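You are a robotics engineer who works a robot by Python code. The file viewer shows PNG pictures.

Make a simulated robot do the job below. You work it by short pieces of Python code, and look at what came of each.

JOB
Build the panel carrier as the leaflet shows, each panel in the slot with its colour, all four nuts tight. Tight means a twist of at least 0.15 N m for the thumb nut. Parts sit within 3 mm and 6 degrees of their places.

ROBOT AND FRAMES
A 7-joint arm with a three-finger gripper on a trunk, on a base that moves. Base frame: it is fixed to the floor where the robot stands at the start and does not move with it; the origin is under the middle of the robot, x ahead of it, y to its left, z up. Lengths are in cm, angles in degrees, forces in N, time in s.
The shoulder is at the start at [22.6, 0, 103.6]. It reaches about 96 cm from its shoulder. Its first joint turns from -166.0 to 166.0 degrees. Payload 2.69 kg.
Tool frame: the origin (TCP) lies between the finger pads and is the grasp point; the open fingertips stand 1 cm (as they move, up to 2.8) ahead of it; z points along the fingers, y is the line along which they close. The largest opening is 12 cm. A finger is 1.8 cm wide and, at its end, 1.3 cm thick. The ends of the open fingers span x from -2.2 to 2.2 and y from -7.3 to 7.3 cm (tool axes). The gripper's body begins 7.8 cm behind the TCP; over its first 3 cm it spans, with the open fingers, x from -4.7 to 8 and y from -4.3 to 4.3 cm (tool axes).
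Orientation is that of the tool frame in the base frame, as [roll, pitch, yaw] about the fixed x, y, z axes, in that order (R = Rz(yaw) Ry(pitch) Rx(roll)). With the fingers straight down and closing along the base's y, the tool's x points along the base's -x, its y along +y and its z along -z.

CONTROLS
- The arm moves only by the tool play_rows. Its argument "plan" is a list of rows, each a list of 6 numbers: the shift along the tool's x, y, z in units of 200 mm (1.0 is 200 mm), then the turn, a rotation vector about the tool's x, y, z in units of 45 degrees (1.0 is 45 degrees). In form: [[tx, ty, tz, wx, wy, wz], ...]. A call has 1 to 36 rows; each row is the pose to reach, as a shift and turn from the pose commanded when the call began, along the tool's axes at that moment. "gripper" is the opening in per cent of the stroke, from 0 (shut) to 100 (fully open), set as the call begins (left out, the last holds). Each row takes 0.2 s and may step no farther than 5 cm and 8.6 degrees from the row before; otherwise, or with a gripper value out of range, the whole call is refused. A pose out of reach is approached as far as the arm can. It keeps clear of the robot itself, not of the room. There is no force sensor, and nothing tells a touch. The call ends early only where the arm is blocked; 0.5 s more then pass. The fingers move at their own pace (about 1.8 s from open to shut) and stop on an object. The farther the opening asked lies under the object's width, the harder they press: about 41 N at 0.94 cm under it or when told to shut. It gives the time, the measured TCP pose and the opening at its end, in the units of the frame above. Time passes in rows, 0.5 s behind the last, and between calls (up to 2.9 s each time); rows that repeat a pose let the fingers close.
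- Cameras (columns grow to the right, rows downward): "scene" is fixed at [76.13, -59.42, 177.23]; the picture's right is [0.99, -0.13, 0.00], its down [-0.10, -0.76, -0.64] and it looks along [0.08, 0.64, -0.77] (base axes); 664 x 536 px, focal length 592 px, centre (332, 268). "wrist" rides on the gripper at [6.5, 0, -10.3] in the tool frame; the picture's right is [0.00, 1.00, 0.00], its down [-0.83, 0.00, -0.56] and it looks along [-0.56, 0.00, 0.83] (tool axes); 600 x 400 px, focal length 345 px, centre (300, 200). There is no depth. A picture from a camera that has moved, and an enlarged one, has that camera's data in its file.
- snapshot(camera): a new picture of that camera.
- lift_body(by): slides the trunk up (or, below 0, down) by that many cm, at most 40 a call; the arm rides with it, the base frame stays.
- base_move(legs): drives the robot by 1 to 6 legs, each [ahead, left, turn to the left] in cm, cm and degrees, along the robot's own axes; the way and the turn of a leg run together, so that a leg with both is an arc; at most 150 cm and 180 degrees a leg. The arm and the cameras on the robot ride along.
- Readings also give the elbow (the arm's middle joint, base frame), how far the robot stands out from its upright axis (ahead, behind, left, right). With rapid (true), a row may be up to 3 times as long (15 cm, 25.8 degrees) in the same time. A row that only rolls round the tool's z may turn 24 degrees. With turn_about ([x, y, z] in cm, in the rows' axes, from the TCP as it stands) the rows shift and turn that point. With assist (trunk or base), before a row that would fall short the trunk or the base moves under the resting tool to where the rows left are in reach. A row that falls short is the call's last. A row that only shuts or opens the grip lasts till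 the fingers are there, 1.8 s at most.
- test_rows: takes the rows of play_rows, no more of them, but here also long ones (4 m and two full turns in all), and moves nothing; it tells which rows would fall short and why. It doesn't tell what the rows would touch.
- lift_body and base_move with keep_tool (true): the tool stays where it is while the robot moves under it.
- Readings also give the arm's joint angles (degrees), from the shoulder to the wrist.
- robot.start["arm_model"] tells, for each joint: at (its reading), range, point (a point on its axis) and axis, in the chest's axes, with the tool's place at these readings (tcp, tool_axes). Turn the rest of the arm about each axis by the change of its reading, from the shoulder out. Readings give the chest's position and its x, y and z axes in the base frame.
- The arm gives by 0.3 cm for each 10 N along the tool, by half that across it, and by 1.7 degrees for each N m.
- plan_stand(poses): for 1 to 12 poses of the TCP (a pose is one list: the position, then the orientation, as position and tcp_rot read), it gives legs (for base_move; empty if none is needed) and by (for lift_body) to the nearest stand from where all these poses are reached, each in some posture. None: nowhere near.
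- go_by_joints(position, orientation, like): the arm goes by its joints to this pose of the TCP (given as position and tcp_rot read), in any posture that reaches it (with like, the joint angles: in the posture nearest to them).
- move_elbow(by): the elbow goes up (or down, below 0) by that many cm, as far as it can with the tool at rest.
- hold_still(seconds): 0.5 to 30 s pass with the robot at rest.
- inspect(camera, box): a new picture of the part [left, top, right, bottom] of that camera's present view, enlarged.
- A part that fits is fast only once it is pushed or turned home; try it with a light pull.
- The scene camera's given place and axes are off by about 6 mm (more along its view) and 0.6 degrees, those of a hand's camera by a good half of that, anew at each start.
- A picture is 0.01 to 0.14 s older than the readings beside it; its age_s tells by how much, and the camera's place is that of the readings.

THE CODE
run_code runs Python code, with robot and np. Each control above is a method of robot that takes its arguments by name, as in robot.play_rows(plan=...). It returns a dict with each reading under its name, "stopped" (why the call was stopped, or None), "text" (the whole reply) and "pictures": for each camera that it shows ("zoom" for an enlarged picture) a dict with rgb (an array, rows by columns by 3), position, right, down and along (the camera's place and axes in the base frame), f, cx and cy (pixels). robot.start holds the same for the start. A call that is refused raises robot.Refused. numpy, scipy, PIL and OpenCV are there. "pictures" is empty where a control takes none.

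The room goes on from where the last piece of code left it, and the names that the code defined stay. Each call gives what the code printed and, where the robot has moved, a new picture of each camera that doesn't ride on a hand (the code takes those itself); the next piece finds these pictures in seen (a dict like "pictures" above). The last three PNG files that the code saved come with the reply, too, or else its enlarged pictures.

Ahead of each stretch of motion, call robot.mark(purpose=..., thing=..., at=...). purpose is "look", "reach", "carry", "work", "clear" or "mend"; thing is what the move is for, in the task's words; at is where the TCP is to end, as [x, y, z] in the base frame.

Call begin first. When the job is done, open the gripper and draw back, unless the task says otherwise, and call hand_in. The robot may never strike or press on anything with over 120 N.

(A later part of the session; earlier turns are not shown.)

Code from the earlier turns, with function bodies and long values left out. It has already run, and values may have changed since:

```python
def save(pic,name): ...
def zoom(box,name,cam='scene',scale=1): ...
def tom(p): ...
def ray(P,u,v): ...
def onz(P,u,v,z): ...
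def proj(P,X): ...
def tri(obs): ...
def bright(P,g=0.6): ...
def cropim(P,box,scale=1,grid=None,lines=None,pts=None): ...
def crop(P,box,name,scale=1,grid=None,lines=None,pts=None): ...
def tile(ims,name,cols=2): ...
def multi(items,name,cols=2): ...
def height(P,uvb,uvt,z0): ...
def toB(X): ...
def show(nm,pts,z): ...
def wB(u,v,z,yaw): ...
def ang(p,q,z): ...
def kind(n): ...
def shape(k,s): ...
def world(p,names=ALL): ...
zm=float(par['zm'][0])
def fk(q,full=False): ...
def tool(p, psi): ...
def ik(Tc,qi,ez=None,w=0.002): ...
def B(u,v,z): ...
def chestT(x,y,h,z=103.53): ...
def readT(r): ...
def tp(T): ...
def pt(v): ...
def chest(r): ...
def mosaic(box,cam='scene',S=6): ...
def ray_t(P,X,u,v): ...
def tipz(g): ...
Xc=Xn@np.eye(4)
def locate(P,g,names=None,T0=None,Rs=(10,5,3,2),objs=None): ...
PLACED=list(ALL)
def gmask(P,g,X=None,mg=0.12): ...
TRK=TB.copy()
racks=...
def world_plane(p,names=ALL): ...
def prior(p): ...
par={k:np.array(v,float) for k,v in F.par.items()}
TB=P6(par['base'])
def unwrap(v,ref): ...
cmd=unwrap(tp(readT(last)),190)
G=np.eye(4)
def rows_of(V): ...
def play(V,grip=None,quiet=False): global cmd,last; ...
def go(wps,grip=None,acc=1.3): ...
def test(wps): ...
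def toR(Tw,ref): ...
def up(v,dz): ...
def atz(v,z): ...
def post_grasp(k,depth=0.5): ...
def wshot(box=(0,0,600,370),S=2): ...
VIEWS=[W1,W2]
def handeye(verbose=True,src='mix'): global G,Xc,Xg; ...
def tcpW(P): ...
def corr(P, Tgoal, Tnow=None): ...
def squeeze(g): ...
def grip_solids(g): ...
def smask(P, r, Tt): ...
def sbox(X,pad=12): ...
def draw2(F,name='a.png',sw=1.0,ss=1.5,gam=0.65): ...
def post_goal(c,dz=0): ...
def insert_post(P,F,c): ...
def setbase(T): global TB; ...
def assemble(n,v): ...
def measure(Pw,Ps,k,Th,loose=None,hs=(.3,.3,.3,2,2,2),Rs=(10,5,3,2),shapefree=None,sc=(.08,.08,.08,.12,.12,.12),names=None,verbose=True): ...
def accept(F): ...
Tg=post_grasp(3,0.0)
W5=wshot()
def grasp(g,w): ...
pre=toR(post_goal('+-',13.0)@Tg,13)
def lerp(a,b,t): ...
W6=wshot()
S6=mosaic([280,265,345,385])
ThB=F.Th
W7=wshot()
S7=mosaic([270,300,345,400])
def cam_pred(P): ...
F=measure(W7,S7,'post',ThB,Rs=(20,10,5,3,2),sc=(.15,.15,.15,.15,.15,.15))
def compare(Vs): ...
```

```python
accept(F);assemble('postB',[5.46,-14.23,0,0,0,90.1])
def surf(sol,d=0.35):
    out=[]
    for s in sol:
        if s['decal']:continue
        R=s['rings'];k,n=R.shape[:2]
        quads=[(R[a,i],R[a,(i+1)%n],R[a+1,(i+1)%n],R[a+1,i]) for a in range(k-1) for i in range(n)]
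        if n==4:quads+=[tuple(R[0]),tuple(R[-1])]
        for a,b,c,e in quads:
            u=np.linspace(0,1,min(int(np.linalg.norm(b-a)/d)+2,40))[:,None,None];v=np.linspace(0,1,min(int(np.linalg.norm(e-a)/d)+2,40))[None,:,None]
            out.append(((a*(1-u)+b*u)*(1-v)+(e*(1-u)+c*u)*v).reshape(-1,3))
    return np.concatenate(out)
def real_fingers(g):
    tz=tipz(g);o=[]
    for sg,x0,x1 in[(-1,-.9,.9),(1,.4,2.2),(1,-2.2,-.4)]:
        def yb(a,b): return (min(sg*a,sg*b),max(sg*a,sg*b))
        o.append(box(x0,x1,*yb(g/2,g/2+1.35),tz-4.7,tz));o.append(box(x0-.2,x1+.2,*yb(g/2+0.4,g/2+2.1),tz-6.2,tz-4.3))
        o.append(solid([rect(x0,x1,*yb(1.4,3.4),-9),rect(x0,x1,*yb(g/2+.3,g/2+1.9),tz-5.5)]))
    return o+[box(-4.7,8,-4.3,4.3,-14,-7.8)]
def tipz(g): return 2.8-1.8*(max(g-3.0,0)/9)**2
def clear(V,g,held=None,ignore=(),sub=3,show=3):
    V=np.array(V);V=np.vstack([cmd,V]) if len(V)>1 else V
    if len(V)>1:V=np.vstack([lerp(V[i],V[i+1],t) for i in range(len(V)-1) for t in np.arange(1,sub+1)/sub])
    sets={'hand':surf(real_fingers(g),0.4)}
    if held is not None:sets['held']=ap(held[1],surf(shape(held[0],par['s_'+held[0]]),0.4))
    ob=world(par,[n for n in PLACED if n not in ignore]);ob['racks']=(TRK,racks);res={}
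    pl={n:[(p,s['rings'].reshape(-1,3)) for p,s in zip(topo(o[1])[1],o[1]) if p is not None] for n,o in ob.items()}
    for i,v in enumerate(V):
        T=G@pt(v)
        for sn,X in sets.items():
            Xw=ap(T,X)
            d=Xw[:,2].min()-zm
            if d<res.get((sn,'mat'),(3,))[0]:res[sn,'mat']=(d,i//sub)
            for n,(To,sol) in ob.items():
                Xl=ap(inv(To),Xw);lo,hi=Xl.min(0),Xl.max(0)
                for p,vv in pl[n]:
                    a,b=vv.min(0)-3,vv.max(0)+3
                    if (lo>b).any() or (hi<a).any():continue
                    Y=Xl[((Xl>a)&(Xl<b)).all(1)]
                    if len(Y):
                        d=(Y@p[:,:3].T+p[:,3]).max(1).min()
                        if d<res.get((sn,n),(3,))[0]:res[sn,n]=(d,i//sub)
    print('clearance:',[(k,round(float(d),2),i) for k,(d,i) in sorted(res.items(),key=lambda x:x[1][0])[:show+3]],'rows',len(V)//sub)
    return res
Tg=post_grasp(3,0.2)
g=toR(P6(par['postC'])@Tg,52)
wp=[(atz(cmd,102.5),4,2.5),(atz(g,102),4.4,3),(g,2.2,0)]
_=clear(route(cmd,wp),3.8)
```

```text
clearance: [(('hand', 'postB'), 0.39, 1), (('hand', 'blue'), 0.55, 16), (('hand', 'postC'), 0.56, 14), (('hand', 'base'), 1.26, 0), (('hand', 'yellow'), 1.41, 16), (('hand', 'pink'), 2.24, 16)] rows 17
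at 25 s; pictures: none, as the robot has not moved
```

```python
robot.mark(purpose='clear',thing='second corner post',at=list(atz(cmd,102)[:3]))
squeeze(3.9)
robot.mark(purpose='reach',thing='third corner post',at=list(g[:3]))
go(wp)
RW=(16,8,4,2)
W8=wshot();F=measure(W8,None,None,None,loose=dict(postC=(.1,.1,0,0,0,1.5)),Rs=RW,sc=(.15,)*6)
print('goal-now',corr(W8,F.L['postC']@Tg)-cmd)
draw2(F,sw=1.2)
```

```text
rows 1 t 25.6 cmd [79.923 -3.908 95.465 -0.863 -0.379 14.071] err [-0.063 -0.182  0.195 -0.084  0.043 -0.272] gap 3.93 q [86.8, 102.9, -75.1, 112.0, -73.1, 98.9, 27.0] elb [50.72, -24.35, 112.81]
rows 17 t 29.4 cmd [74.941 30.449 94.028 -0.013 -0.021 52.22 ] err [-0.031 -0.039  0.132 -0.206  0.064  0.08 ] gap 3.93 q [42.0, 109.8, -81.2, 113.5, -68.4, 90.1, 33.5] elb [69.26, -5.42, 116.58]
c [-0.001 -0.032 -0.008 -0.042 -0.091  0.04 ] sd [0.007 0.01  0.014 0.062 0.055 0.037]
base [-0.056  0.034  0.     0.     0.    -0.148] sd [0.047 0.025 0.121]
postC [-0.007  0.009  0.     0.     0.    -0.061] sd [0.012 0.014 0.416]
{(0, 'base'): (187, 0.23), (0, 'postC'): (147, 0.43), (0, 'comb1'): (90, 0.46), (0, 'yellow'): (58, 0.57), (0, 'blue'): (56, 0.54), (0, 'pink'): (224, 1.04), (0, 'purple'): (70, 0.28), (0, 'orange'): (1, 0.15)}
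postC in board [  8.866  20.287  -1.368   0.      0.    128.957]
tcp - cmd [-0.042  0.052  0.059 -0.197  0.073  0.044]
goal-now [ 0.042 -0.063 -0.059  0.196 -0.074 -0.106]
at 29 s; pictures: scene, a.png
```

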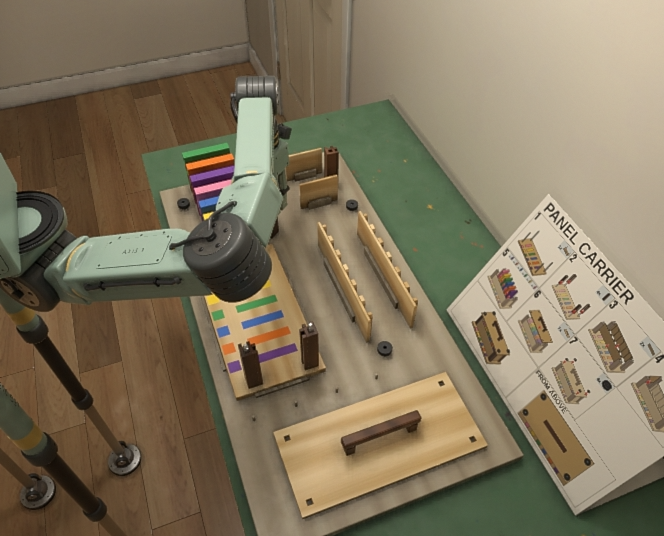

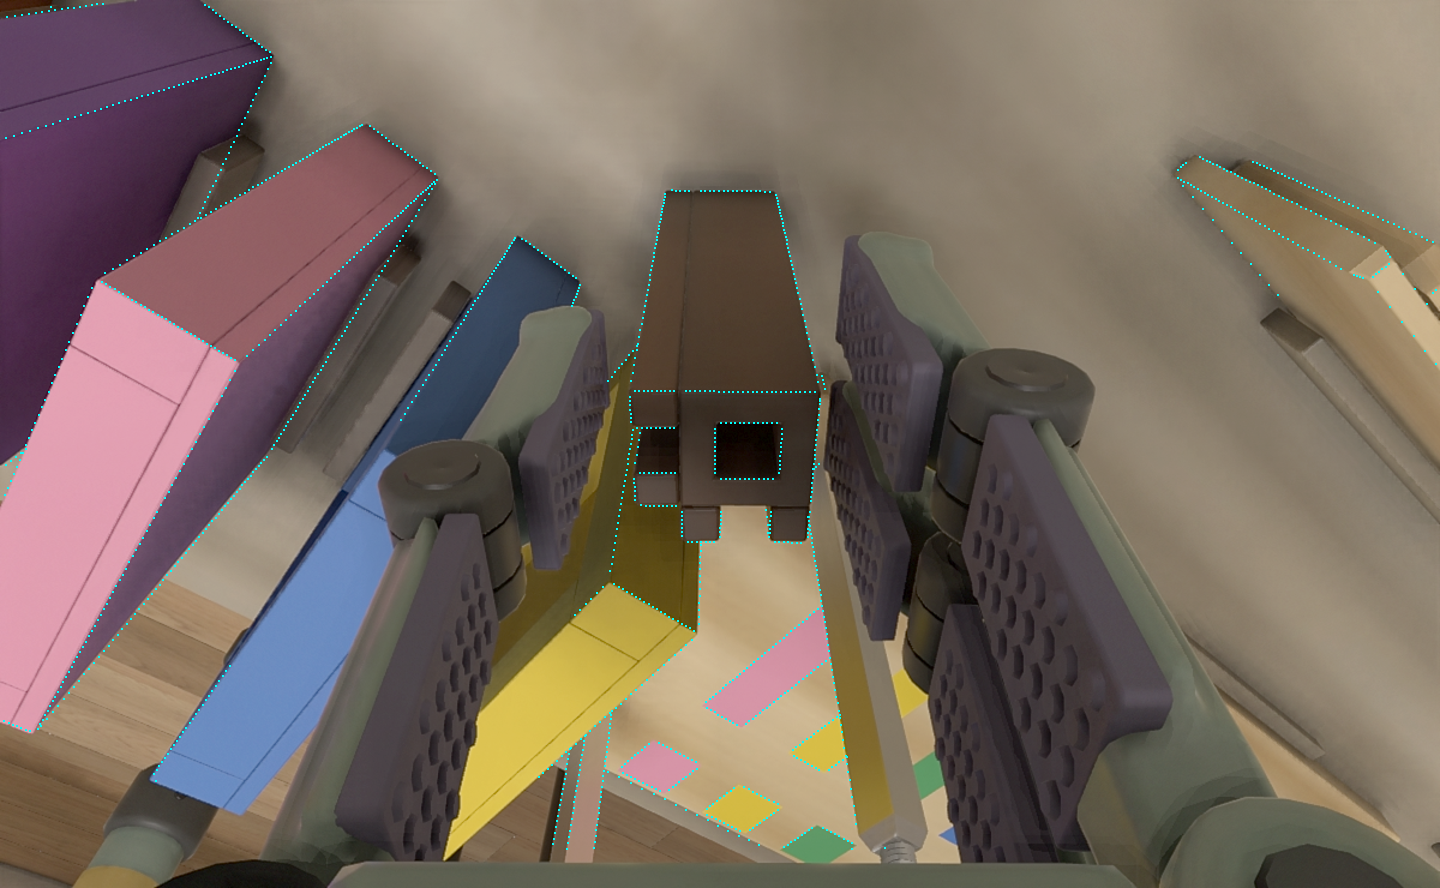

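```python
VIEWS.append(W8);par['postC']=toP6(F.L['postC'])
grasp(corr(W8,P6(par['postC'])@Tg),1.5)
PLACED.remove('postC')
pre=toR(post_goal('++',12.9)@Tg,103)
wp=[(atz(lerp(cmd,pre,0.05),pre[2]+1.2),4.2,3),(up(pre,1.2),4,1.0),(pre,1.5,0)]
res=clear(route(cmd,wp),2.7,('post',inv(Tg)))
if min(d for (a,b),(d,i) in res.items() if b!='mat')>0.45:
    robot.mark(purpose='carry',thing='third corner post',at=list(up(pre,-13)[:3]))
    go(wp)
    W9=wshot();S9=mosaic([235,160,300,275])
    F=measure(W9,S9,'post',inv(Tg),Rs=RW,sc=(.15,)*6)
    draw2(F,sw=1.1,ss=1.2)
```

```text
rows 2 t 30.0 cmd [74.982 30.387 93.97   0.183 -0.094 52.115] err [-0.102 -0.047 -0.06   0.036  0.051  0.185] gap 2.75 q [42.3, 109.6, -81.1, 113.8, -68.6, 89.6, 33.5] elb [68.79, -5.3, 116.32]
clearance: [(('held', 'mat'), 0.15, 0), (('held', 'base'), 0.86, 14), (('hand', 'blue'), 0.88, 2), (('hand', 'yellow'), 1.31, 2), (('held', 'yellow'), 1.54, 4), (('held', 'blue'), 1.68, 2)] rows 15
rows 15 t 33.3 cmd [ 73.023  23.461 108.298  -0.013  -0.021 103.35 ] err [-0.043 -0.161 -0.048 -0.376 -0.071 -0.05 ] gap 2.75 q [49.3, 109.8, -58.7, 109.3, -59.2, 110.8, -19.2] elb [66.23, -9.06, 117.53]
c [-0.028 -0.086  0.04   0.037 -0.129  0.009] sd [0.017 0.022 0.026 0.05  0.052 0.042]
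h [-0.07   0.036  0.014 -0.092  0.33  -0.433] sd [0.018 0.027 0.057 0.182 0.14  0.454]
base [-0.008  0.008  0.     0.     0.    -0.011] sd [0.014 0.014 0.055]
{(0, 'base'): (339, 0.22), (0, 'comb1'): (64, 0.21), (0, 'comb2'): (127, 0.15), (0, 'lid'): (48, 0.11), (0, 'yellow'): (43, 0.14), (0, 'postB'): (108, 0.18), (0, 'held'): (118, 0.3), (1, 'base'): (125, 0.13), (1, 'end1'): (8, 0.07), (1, 'end2'): (34, 0.16), (1, 'yellow'): (18, 0.04), (1, 'nut2'): (24, 0.27), (1, 'held'): (57, 0.32)}
held in board [  5.426  14.079  12.832  -0.254  -0.323 179.548]
tcp - cmd [-0.155 -0.074 -0.082 -0.338 -0.073 -0.032]
at 33 s; pictures: scene, a.png
```

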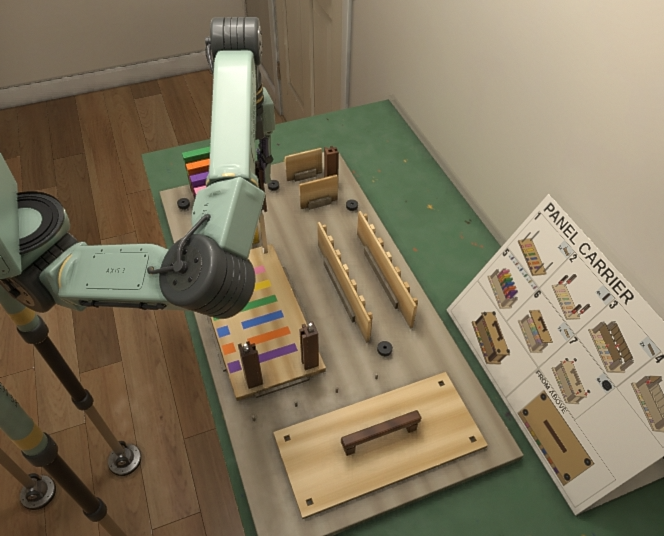

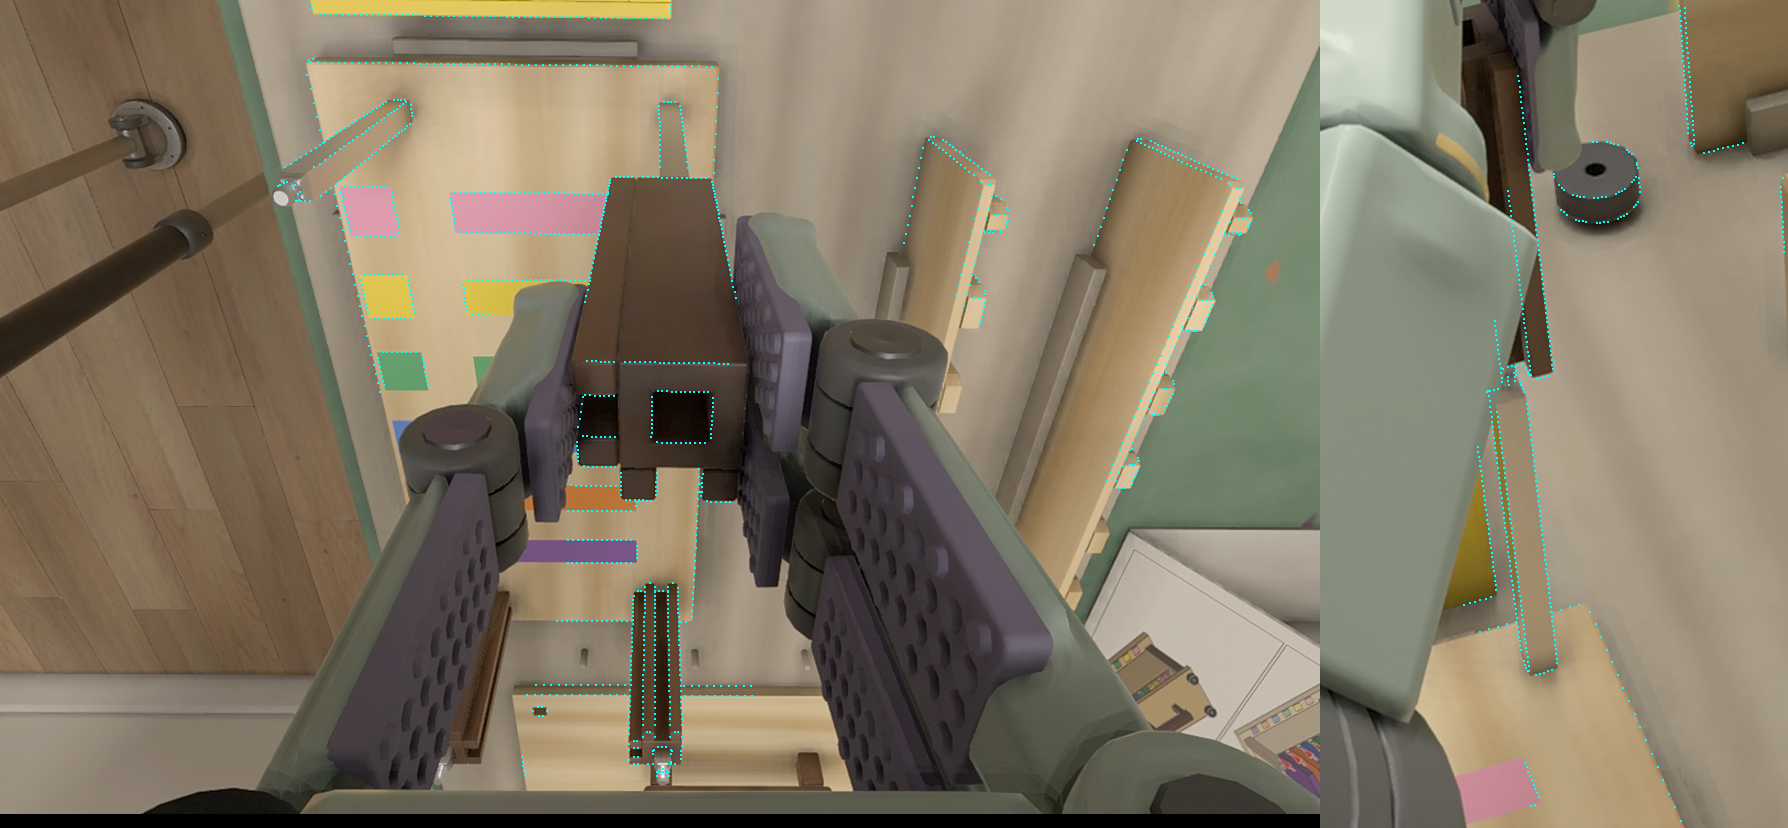

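```python
VIEWS.append(W9);accept(F);ThC=F.Th
insert_post(W9,F,'++')
W10=wshot()
F=measure(W10,None,'post',ThC,Rs=RW,sc=(.15,)*6,hs=(.1,.1,.1,1,1,1))
draw2(F,sw=1.1,ss=1.2)
```

```text
shift [  0.125   0.125 -12.83    0.172   0.371   0.453]
rows 9 t 35.5 cmd [ 73.148  23.586  95.418   0.158   0.351 103.803] err [-0.198 -0.086 -0.048 -0.133 -0.036 -0.003] gap 2.75 q [52.9, 103.7, -72.4, 121.4, -68.7, 97.3, -18.9] elb [66.49, -11.58, 113.22]
c [-0.036 -0.032  0.009 -0.032 -0.085  0.049] sd [0.006 0.011 0.017 0.038 0.048 0.045]
h [-0.002  0.013 -0.029 -0.014  0.046  0.078] sd [0.023 0.055 0.053 0.331 0.166 0.52 ]
base [0.004 0.016 0.    0.    0.    0.067] sd [0.021 0.01  0.072]
{(0, 'base'): (471, 0.19), (0, 'comb1'): (89, 0.53), (0, 'comb2'): (7, 0.06), (0, 'yellow'): (71, 0.16), (0, 'held'): (99, 0.28)}
held in board [  5.54   14.206  -0.033   0.188  -0.09  179.972]
tcp - cmd [-0.152 -0.085 -0.037 -0.159 -0.075 -0.071]
at 36 s; pictures: scene, a.png
```

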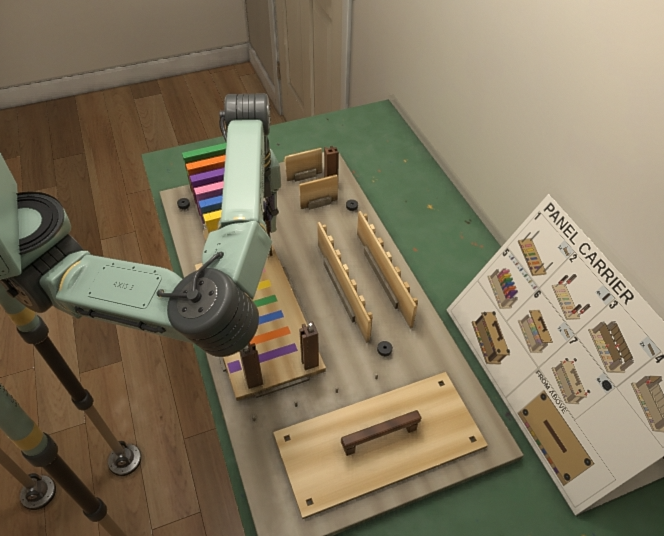

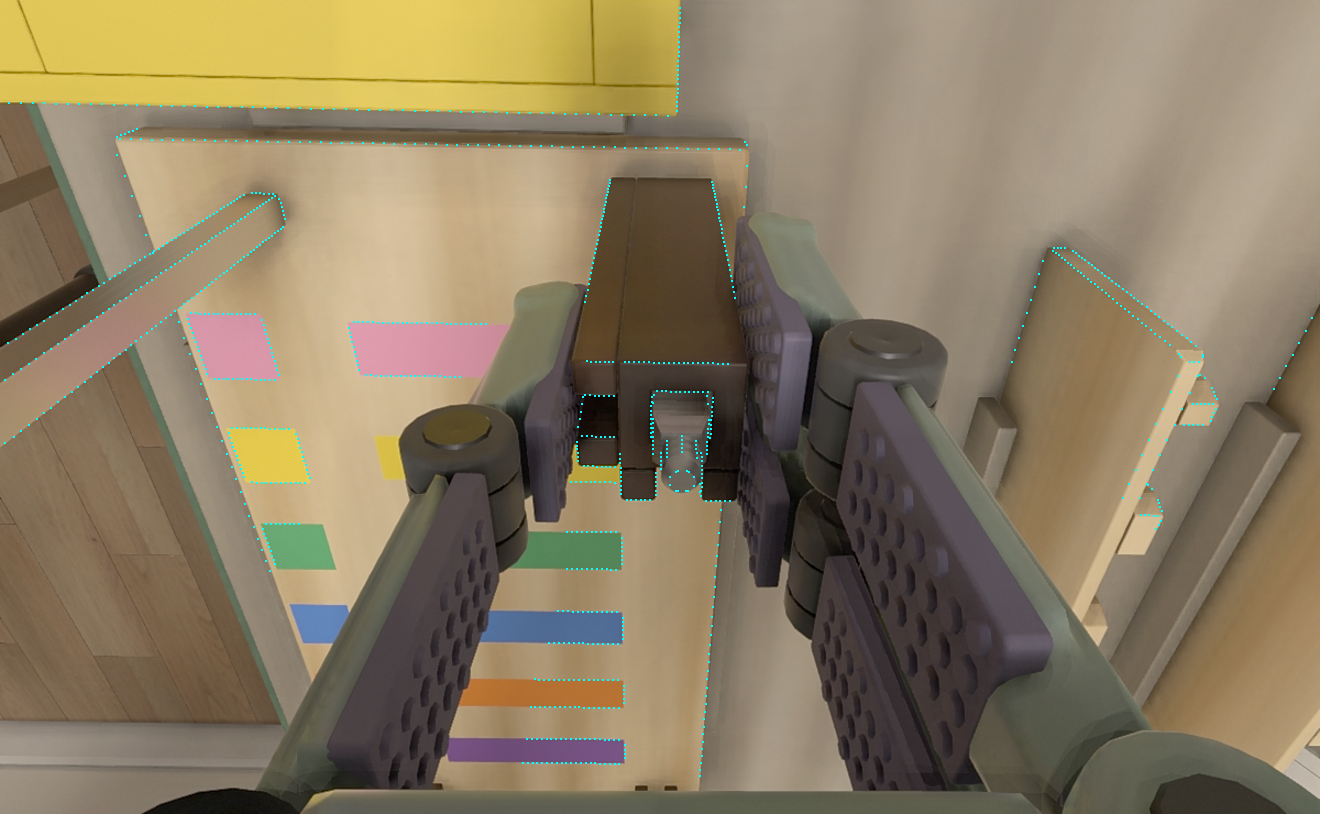

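```python
VIEWS.append(W10);accept(F);assemble('postC',[5.53,14.21,0,0,0,180]);handeye(False)
Tg=post_grasp(1,0.2)
g=toR(P6(par['postD'])@Tg,97)
wp=[(atz(cmd,102),4,2.0),(atz(g,100.5),4.4,3),(g,2.2,0)]
res=clear(route(cmd,wp),4.3)
test(wp)
robot.mark(purpose='clear',thing='third corner post',at=list(atz(cmd,102)[:3]))
squeeze(4.3)
robot.mark(purpose='reach',thing='fourth corner post',at=list(g[:3]))
go(wp)
W11=wshot();F=measure(W11,None,None,None,loose=dict(postD=(.1,.1,0,0,0,1.5),end1=(.05,.1,0,0,0,.3),end2=(.05,.1,0,0,0,.3)),Rs=RW,sc=(.15,)*6)
print('goal-now',corr(W11,F.L['postD']@Tg)-cmd)
draw2(F,sw=1.2)
```

```text
clearance: [(('hand', 'postC'), 0.66, 0), (('hand', 'postD'), 0.77, 11), (('hand', 'base'), 1.54, 0), (('hand', 'yellow'), 2.09, 0), (('hand', 'end1'), 2.35, 13)] rows 14
14 every row is in reach
rows 1 t 36.3 cmd [ 73.148  23.586  95.418   0.158   0.351 103.803] err [-0.218 -0.036  0.072 -0.133 -0.036 -0.003] gap 4.33 q [52.9, 103.8, -72.3, 121.3, -68.6, 97.4, -18.9] elb [66.58, -11.32, 113.16]
rows 14 t 39.6 cmd [89.829 43.368 94.061 -0.004 -0.02  97.097] err [-0.169 -0.018  0.119 -0.02   0.219 -0.097] gap 4.33 q [12.8, 104.2, -88.5, 66.3, -77.4, 97.0, -29.7] elb [72.67, 12.06, 112.49]
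c [ 0.035 -0.005  0.091 -0.008 -0.051  0.01 ] sd [0.021 0.022 0.021 0.068 0.066 0.053]
base [ 0.023  0.018  0.     0.     0.    -0.023] sd [0.094 0.054 0.289]
postD [ 0.012 -0.004  0.     0.     0.    -0.255] sd [0.023 0.022 0.352]
end1 [-0.     0.008  0.     0.     0.    -0.056] sd [0.024 0.037 0.261]
end2 [-0.018 -0.01   0.     0.     0.    -0.096] sd [0.017 0.026 0.089]
{(0, 'base'): (23, 1.1), (0, 'postD'): (207, 0.38), (0, 'comb1'): (36, 0.11), (0, 'comb2'): (49, 0.53), (0, 'end1'): (47, 0.16), (0, 'end2'): (227, 0.39), (0, 'yellow'): (60, 0.29), (0, 'blue'): (33, 0.48), (0, 'nut2'): (53, 0.87), (0, 'nut3'): (22, 0.31), (0, 'postC'): (26, 0.04)}
postD in board [25.766 29.692 -1.368  0.     0.    -6.53 ]
end1 in board [21.259 24.999 -1.368  0.     0.    89.951]
end2 in board [21.308 34.997 -1.368  0.     0.    89.873]
tcp - cmd [-0.119 -0.025 -0.036 -0.057  0.102 -0.043]
goal-now [ 0.131  0.021  0.036  0.056 -0.102 -0.212]
at 40 s; pictures: scene, a.png
```

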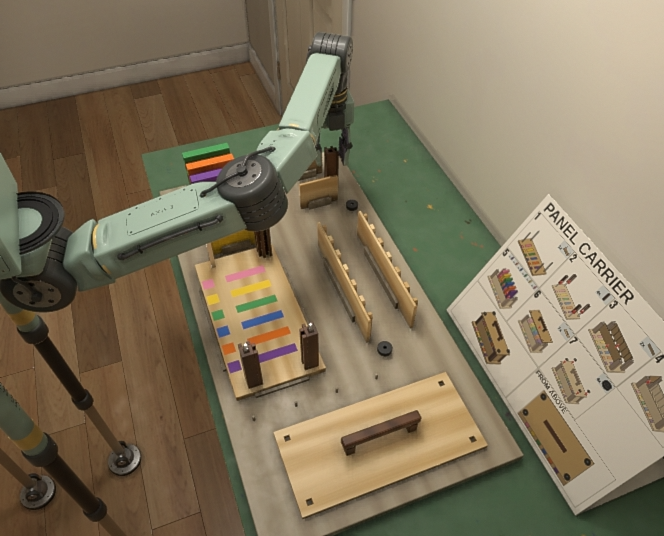

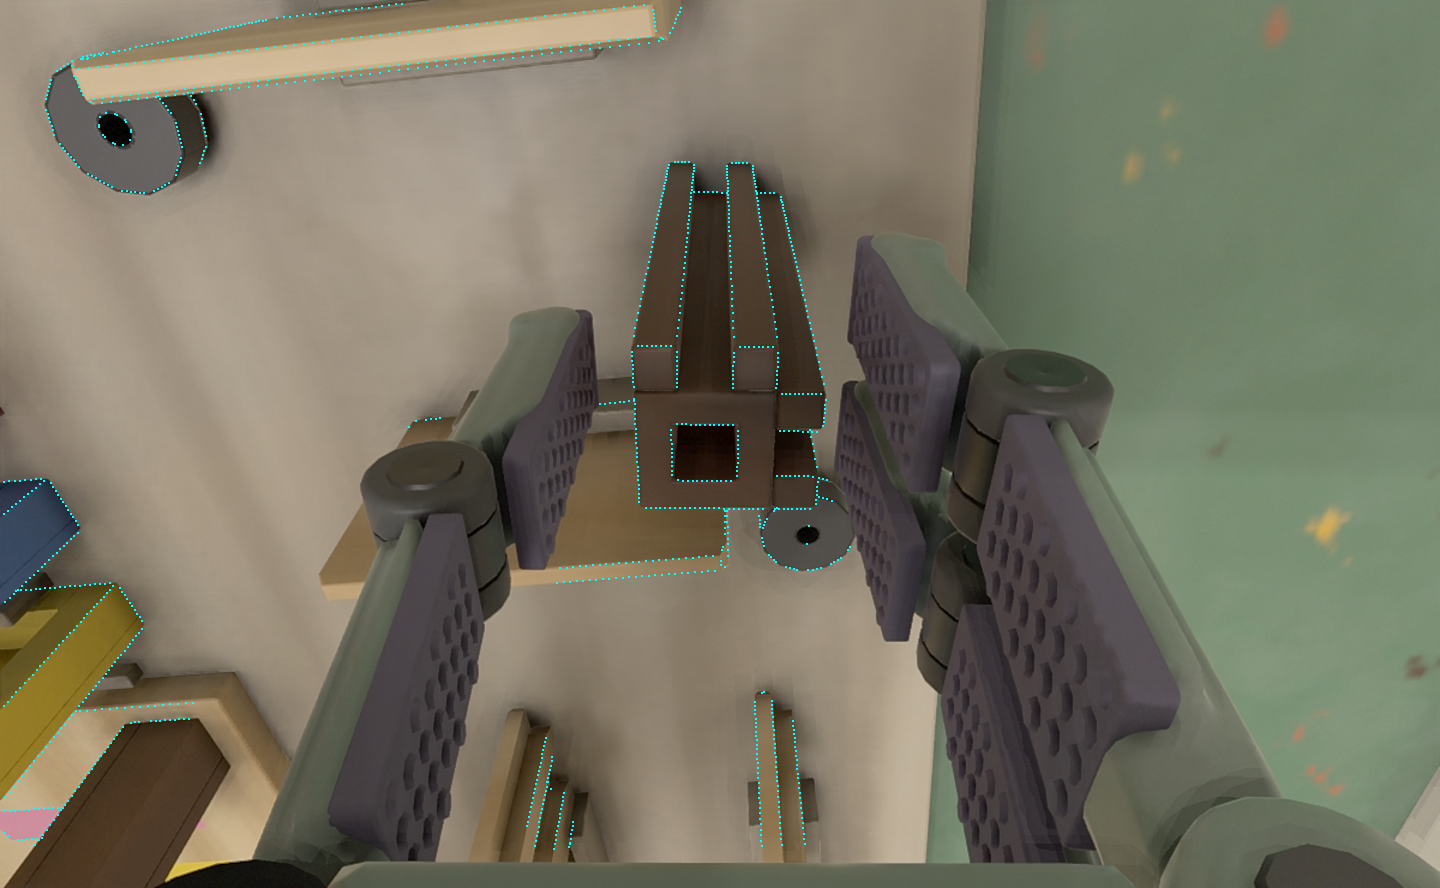

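```python
VIEWS.append(W11)
for n in('postD','end1','end2'):par[n]=toP6(F.L[n])
grasp(corr(W11,P6(par['postD'])@Tg),1.5)
PLACED.remove('postD')
pre=toR(post_goal('-+',12.9)@Tg,13)
wp=[(up(cmd,10.5),4.2,3.0),(atz(lerp(cmd,pre,0.35),pre[2]+1.2),4.4,4),(up(pre,1.2),4.2,1.0),(pre,1.5,0)]
res=clear(route(cmd,wp),2.7,('post',inv(Tg)));test(wp)
if min(d for (a,b),(d,i) in res.items() if b!='mat')>0.45:
    robot.mark(purpose='carry',thing='fourth corner post',at=list(up(pre,-13)[:3]))
    go(wp)
    W12=wshot();S12=mosaic([180,170,260,275])
    F=measure(W12,S12,'post',inv(Tg),Rs=RW,sc=(.15,)*6)
    draw2(F,sw=1.1,ss=1.2)
```

```text
rows 2 t 40.2 cmd [89.961 43.389 94.097  0.052 -0.122 96.885] err [-0.321  0.081 -0.017 -0.076  0.32   0.115] gap 2.7 q [12.5, 104.2, -88.6, 65.8, -77.5, 97.1, -30.0] elb [72.98, 11.89, 112.28]
clearance: [(('held', 'mat'), 0.23, 0), (('held', 'base'), 0.86, 17), (('hand', 'end1'), 2.12, 0), (('held', 'racks'), 2.48, 0)] rows 18
18 every row is in reach
rows 18 t 44.1 cmd [ 62.687  20.669 108.321  -0.004  -0.02   13.395] err [-0.157 -0.059  0.019 -0.046 -0.198  0.105] gap 2.7 q [62.4, 116.0, -49.8, 125.2, -45.1, 102.9, 77.1] elb [60.33, -13.81, 121.62]
c [-0.    -0.02  -0.007 -0.003  0.038  0.032] sd [0.029 0.024 0.019 0.05  0.087 0.063]
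h [ 0.005 -0.08  -0.015  0.023 -0.07  -0.193] sd [0.019 0.022 0.036 0.155 0.123 0.472]
base [ 0.01  -0.023  0.     0.     0.     0.018] sd [0.025 0.014 0.093]
{(0, 'base'): (359, 0.17), (0, 'yellow'): (62, 0.4), (0, 'blue'): (54, 0.37), (0, 'pink'): (52, 0.17), (0, 'purple'): (49, 0.25), (0, 'orange'): (4, 0.27), (0, 'nut1'): (21, 0.34), (0, 'postA'): (20, 0.14), (0, 'held'): (165, 0.37), (1, 'base'): (157, 0.36), (1, 'yellow'): (86, 0.13), (1, 'blue'): (68, 0.16), (1, 'pink'): (59, 0.07), (1, 'purple'): (33, 0.05), (1, 'postC'): (125, 0.13), (1, 'held'): (65, 0.48)}
held in board [ -5.714  14.263  12.901  -0.148  -0.159 -90.188]
tcp - cmd [-0.139  0.006  0.017 -0.045 -0.151  0.023]
at 44 s; pictures: scene, a.png
```

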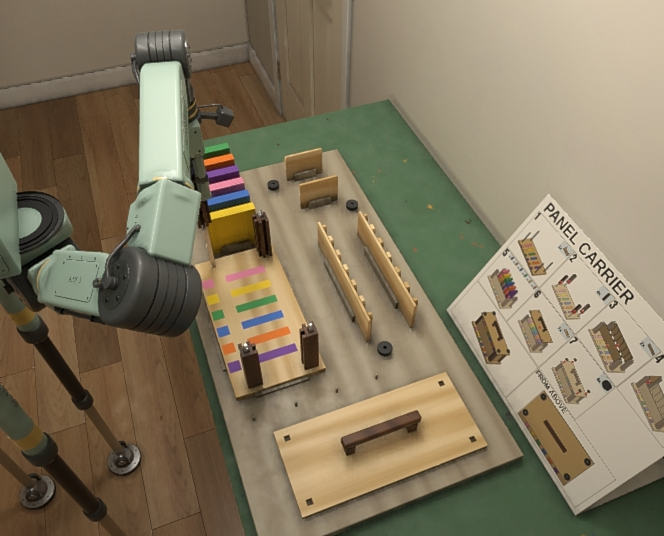

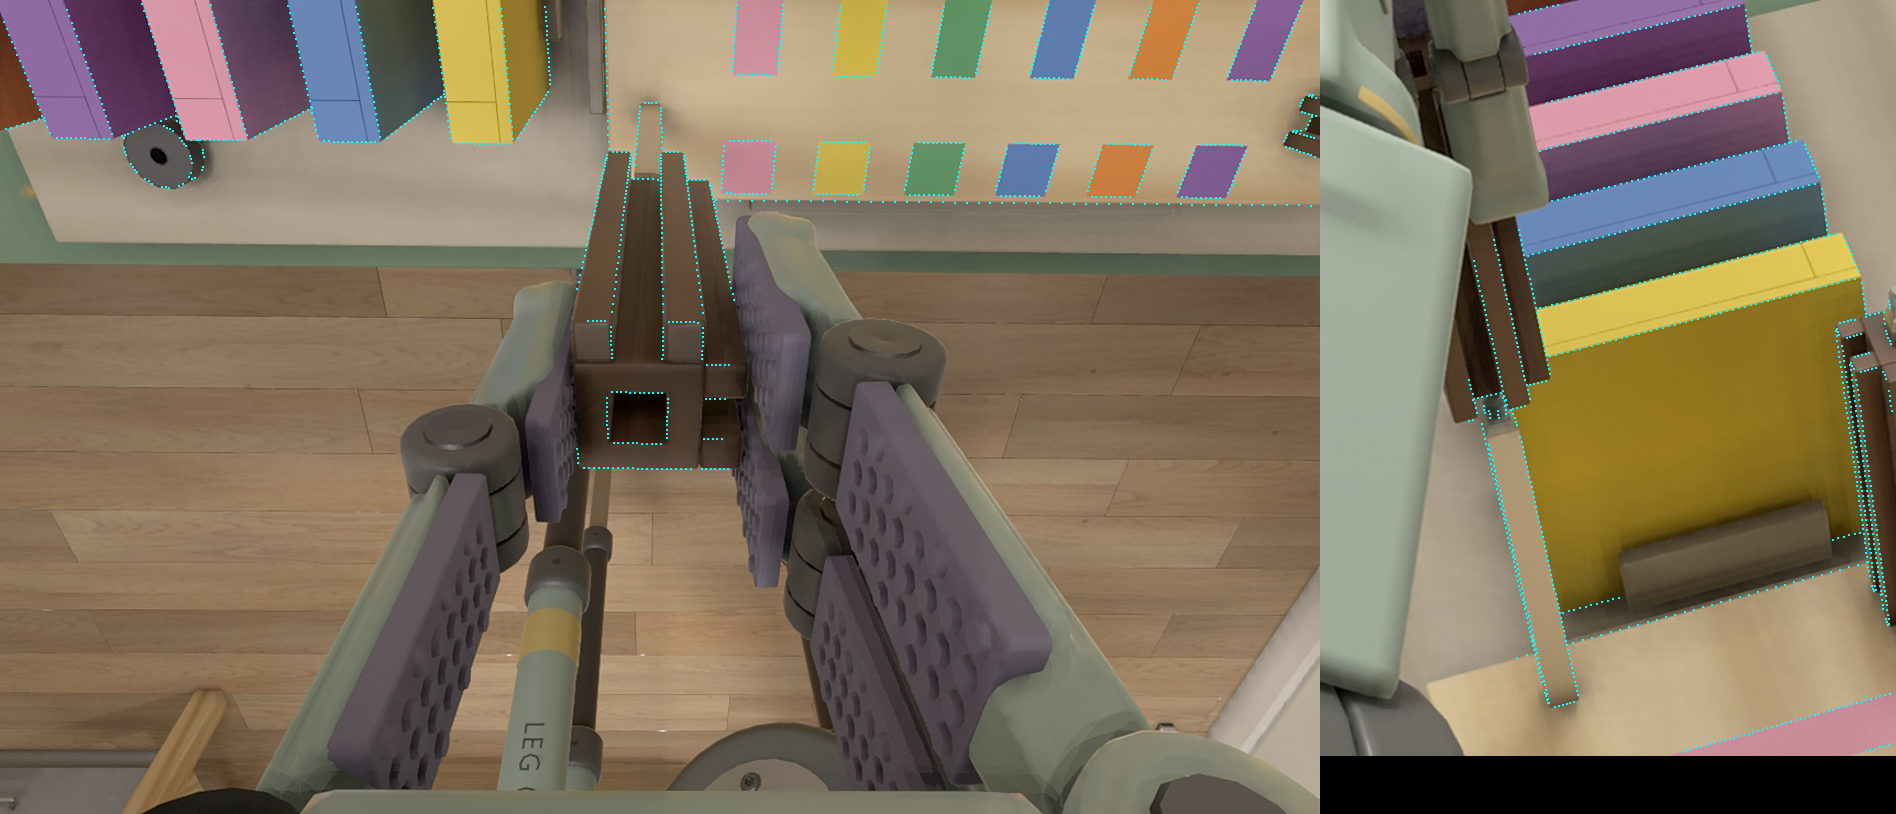

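```python
VIEWS.append(W12);accept(F);ThD=F.Th
insert_post(W12,F,'-+')
W13=wshot()
F=measure(W13,None,'post',ThD,Rs=RW,sc=(.15,)*6,hs=(.1,.1,.1,1,1,1))
draw2(F,sw=1.1,ss=1.2)
```

```text
shift [  0.233  -0.016 -12.902   0.108   0.188   0.187]
rows 9 t 46.2 cmd [62.92  20.653 95.369  0.103  0.168 13.582] err [-0.05  -0.033  0.051 -0.15   0.026 -0.182] gap 2.7 q [62.9, 109.5, -65.6, 138.9, -58.9, 90.4, 79.8] elb [62.08, -15.11, 116.84]
c [-0.071 -0.061 -0.051 -0.087 -0.083  0.006] sd [0.022 0.015 0.019 0.045 0.096 0.105]
h [-0.012 -0.023 -0.015 -0.135  0.223 -0.112] sd [0.021 0.057 0.054 0.36  0.125 0.445]
base [-0.003  0.026  0.     0.     0.     0.044] sd [0.043 0.016 0.128]
{(0, 'base'): (357, 0.12), (0, 'yellow'): (99, 0.48), (0, 'blue'): (61, 0.26), (0, 'pink'): (1, 0.21), (0, 'held'): (144, 0.35)}
held in board [ -5.58   14.263  -0.001   0.106   0.384 -90.287]
tcp - cmd [-0.158  0.075  0.08  -0.218  0.066 -0.106]
at 46 s; pictures: scene, a.png
```

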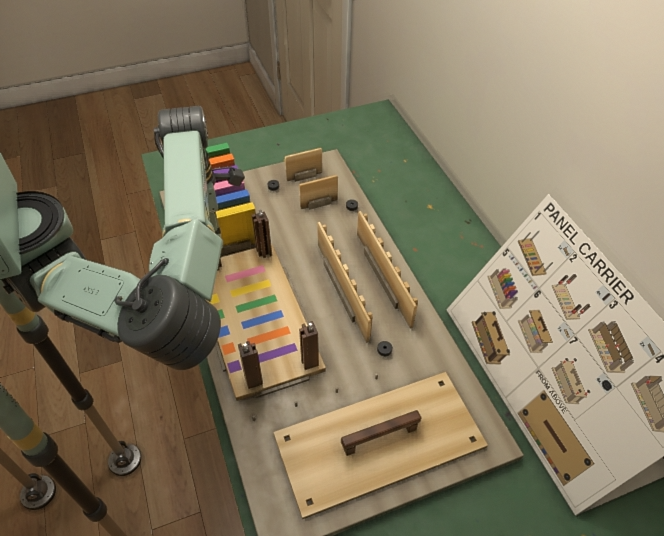

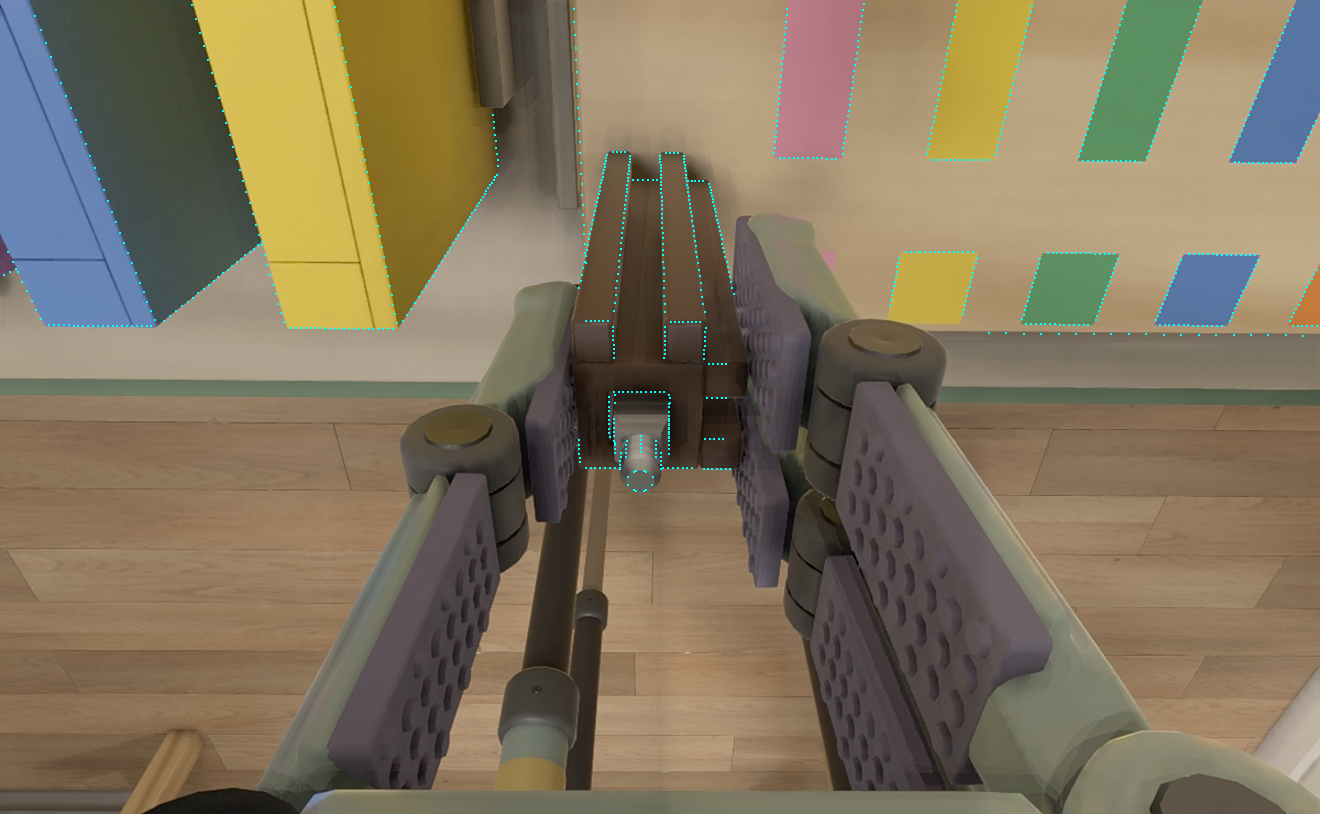

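```python
VIEWS.append(W13);accept(F);assemble('postD',[-5.55,14.25,0,0,0,-90.3]);handeye()
def comb_grasp(sg,depth=0.3): return pt([0.35,0,par['s_comb'][2]-depth,0,0,90*sg])
Tg=comb_grasp(-1)
g=toR(P6(par['comb2'])@Tg,-77)
wp=[(atz(cmd,102.3),4,2.0),(atz(lerp(cmd,g,0.55),102),4.4,4),(up(g,7),4.4,3),(g,2.2,0)]
res=clear(route(cmd,wp),3.6);test(wp)
robot.mark(purpose='clear',thing='fourth corner post',at=list(atz(cmd,102)[:3]))
squeeze(3.6)
robot.mark(purpose='reach',thing='first long side wall',at=list(g[:3]))
go(wp)
W14=wshot();S14=mosaic([345,200,430,335])
F=measure(W14,S14,None,None,loose=dict(comb2=(.1,.1,0,0,.5,.3)),Rs=RW,sc=(.15,)*6)
print('goal-now',corr(W14,F.L['comb2']@Tg)-cmd)
draw2(F,sw=1.1,ss=1)
```

```text
X [-0.119  0.183 -0.052 -0.095  0.55  -0.354] G [ 0.485  0.033 -0.006 -0.005  0.035 -0.207] tip 2.8123220808520317
sd [0.016 0.037 0.057 0.026 0.034 0.04  0.017 0.017 0.067 0.023 0.025 0.04  0.11 ]
[[ 0.027  0.042 -0.016 -0.006  0.024 -0.009]
 [-0.056  0.038  0.014  0.01  -0.05  -0.042]
 [ 0.028 -0.022 -0.027 -0.038  0.068 -0.027]
 [ 0.017 -0.041  0.009 -0.019  0.079 -0.026]
 [ 0.01  -0.01  -0.052 -0.013 -0.007  0.028]
 [ 0.01   0.004 -0.048 -0.016 -0.09  -0.021]
 [ 0.03   0.069  0.079  0.089  0.081 -0.028]
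 [-0.009 -0.016  0.001 -0.017 -0.006  0.07 ]
 [-0.028 -0.054  0.005  0.048  0.001 -0.015]
 [-0.031  0.032 -0.019 -0.034 -0.019  0.025]
 [ 0.055  0.04   0.103 -0.068 -0.044 -0.007]
 [ 0.052 -0.001 -0.007  0.054  0.009  0.059]
 [-0.049 -0.029 -0.041 -0.013 -0.048 -0.045]]
clearance: [(('hand', 'postD'), 0.37, 0), (('hand', 'base'), 1.0, 0), (('hand', 'comb2'), 1.14, 17), (('hand', 'yellow'), 1.43, 0), (('hand', 'racks'), 2.01, 19)] rows 20
20 every row is in reach
rows 1 t 46.9 cmd [62.92  20.653 95.369  0.103  0.168 13.582] err [-0.06   0.007  0.041 -0.052  0.049 -0.182] gap 3.63 q [62.6, 108.8, -65.4, 138.9, -59.1, 91.0, 80.1] elb [62.04, -15.64, 116.68]
rows 20 t 51.3 cmd [ 96.781  14.489  90.78    0.005  -0.035 -76.801] err [-0.141  0.061 -0.11  -0.103  0.012 -0.099] gap 3.63 q [46.8, 107.8, -95.6, 79.1, -71.4, 88.1, 120.9] elb [68.69, -7.77, 114.36]
c [-0.043  0.087 -0.011  0.009 -0.029  0.069] sd [0.013 0.011 0.017 0.106 0.091 0.073]
base [ 0.033  0.019  0.     0.     0.    -0.018] sd [0.077 0.071 0.359]
comb2 [-0.003 -0.003  0.     0.    -0.068  0.05 ] sd [0.021 0.014 0.173 0.07 ]
{(0, 'base'): (6, 0.12), (0, 'comb1'): (154, 0.53), (0, 'comb2'): (226, 0.23), (0, 'nut3'): (5, 0.57), (0, 'postC'): (6, 0.3), (1, 'comb1'): (136, 0.23), (1, 'comb2'): (176, 0.33)}
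comb2 in board [25.819 -0.083 -1.368 -0.    -0.068 -0.208]
tcp - cmd [-0.145  0.133 -0.007  0.035  0.01  -0.128]
goal-now [ 0.134 -0.139  0.007 -0.02  -0.076  0.178]
at 51 s; pictures: scene, a.png
```

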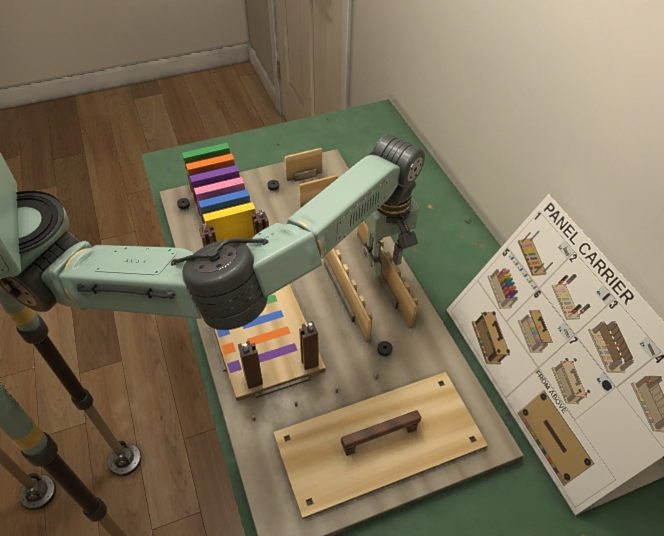

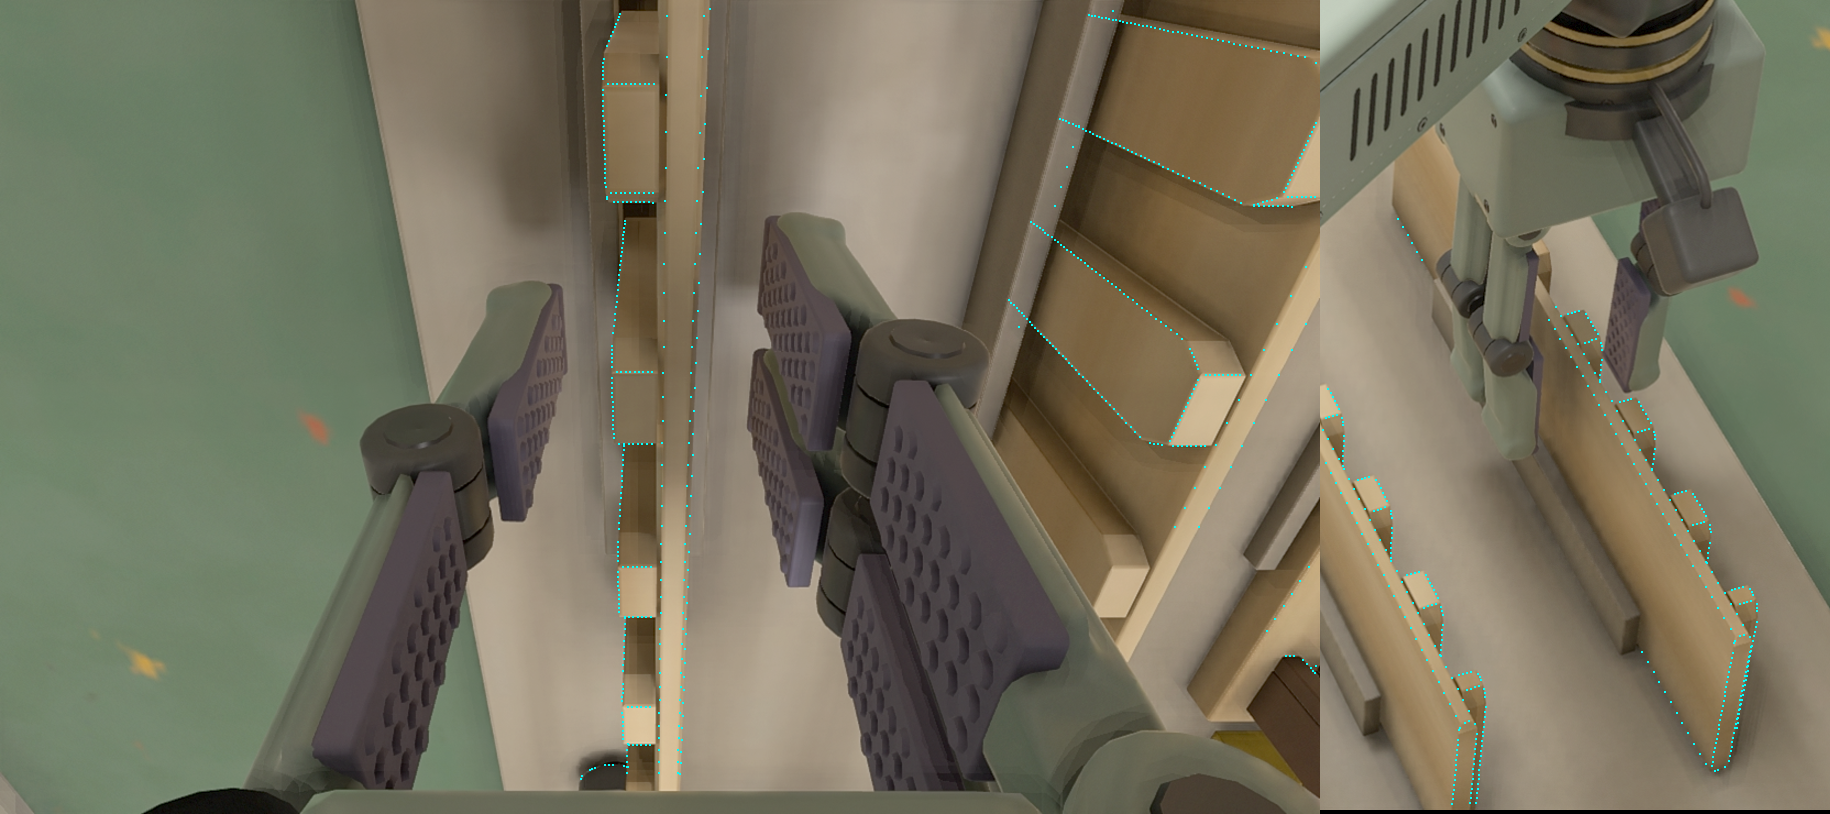

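```python
VIEWS.append(W14);par['comb2']=toP6(F.L['comb2'])
grasp(corr(W14,P6(par['comb2'])@Tg),0.2)
PLACED.remove('comb2')
def comb_goal(side,dz=0): return TB@P6([5.5*side,0,dz,0,0,180 if side>0 else 0])
pre=toR(comb_goal(1,11.0)@Tg,103)
wp=[(up(cmd,9),3.5,2.0),(atz(lerp(cmd,pre,0.2),pre[2]+2.6),4.4,3),(up(pre,2.4),4.4,0.8),(pre,1.3,0)]
res=clear(route(cmd,wp),1.3,('comb',inv(Tg)));test(wp)
```

```text
rows 2 t 51.9 cmd [ 96.915  14.35   90.786  -0.015  -0.111 -76.622] err [-0.085  0.04   0.034  0.015  0.111  0.122] gap 1.34 q [46.9, 107.7, -95.6, 78.9, -71.5, 88.1, 120.1] elb [68.35, -8.21, 114.45]
clearance: [(('held', 'racks'), 0.06, 0), (('held', 'mat'), 0.2, 0), (('held', 'postB'), 0.65, 30), (('held', 'postC'), 0.65, 30), (('held', 'base'), 0.73, 30), (('hand', 'racks'), 2.21, 0)] rows 31
31 would fall short: row 29, 30, 31 (row 29: the arm would meet the robot's body; short by 0.2 cm and 141.0 degrees; another posture of the arm reaches the last pose; with assist the robot looks for a place from which the rows are in reach)
at 52 s; pictures: scene
```

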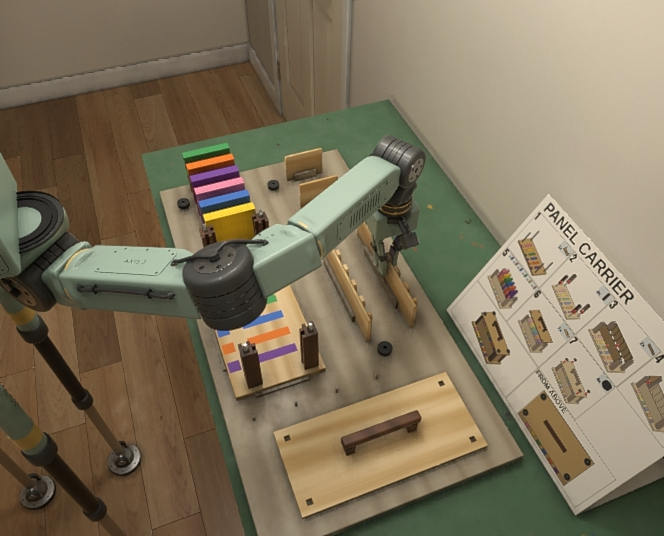

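```python
def rows_of(V):
    Ti=inv(pt(cmd));R=[];prev=np.zeros(3)
    for v in V:
        d=toD6(Ti@pt(v));w=d[3:];a=np.linalg.norm(w)
        if a>90:
            alt=w/a*(a-360)
            if np.linalg.norm(alt-prev)<np.linalg.norm(w-prev):w=alt
        prev=w;R.append([float(x) for x in np.r_[d[:3]/20,w/45]])
    return R
print(pre,cmd);print(np.array(rows_of(route(cmd,wp)))[-6:])
r=test(wp)
```

```text
[ 76.282   9.65  103.135   0.005  -0.035 103.475] [ 96.915  14.35   90.786  -0.015  -0.111 -76.622]
[[-0.009  0.986 -0.74   0.001 -0.002 -3.734]
 [-0.009  1.023 -0.74   0.001 -0.002 -3.874]
 [-0.009  1.046 -0.739  0.001 -0.002 -3.963]
 [-0.01   1.056 -0.714  0.001 -0.002 -4.001]
 [-0.01   1.057 -0.65   0.001 -0.002 -4.002]
 [-0.01   1.057 -0.619  0.001 -0.002 -4.002]]
31 every row is in reach
at 52 s; pictures: scene
```

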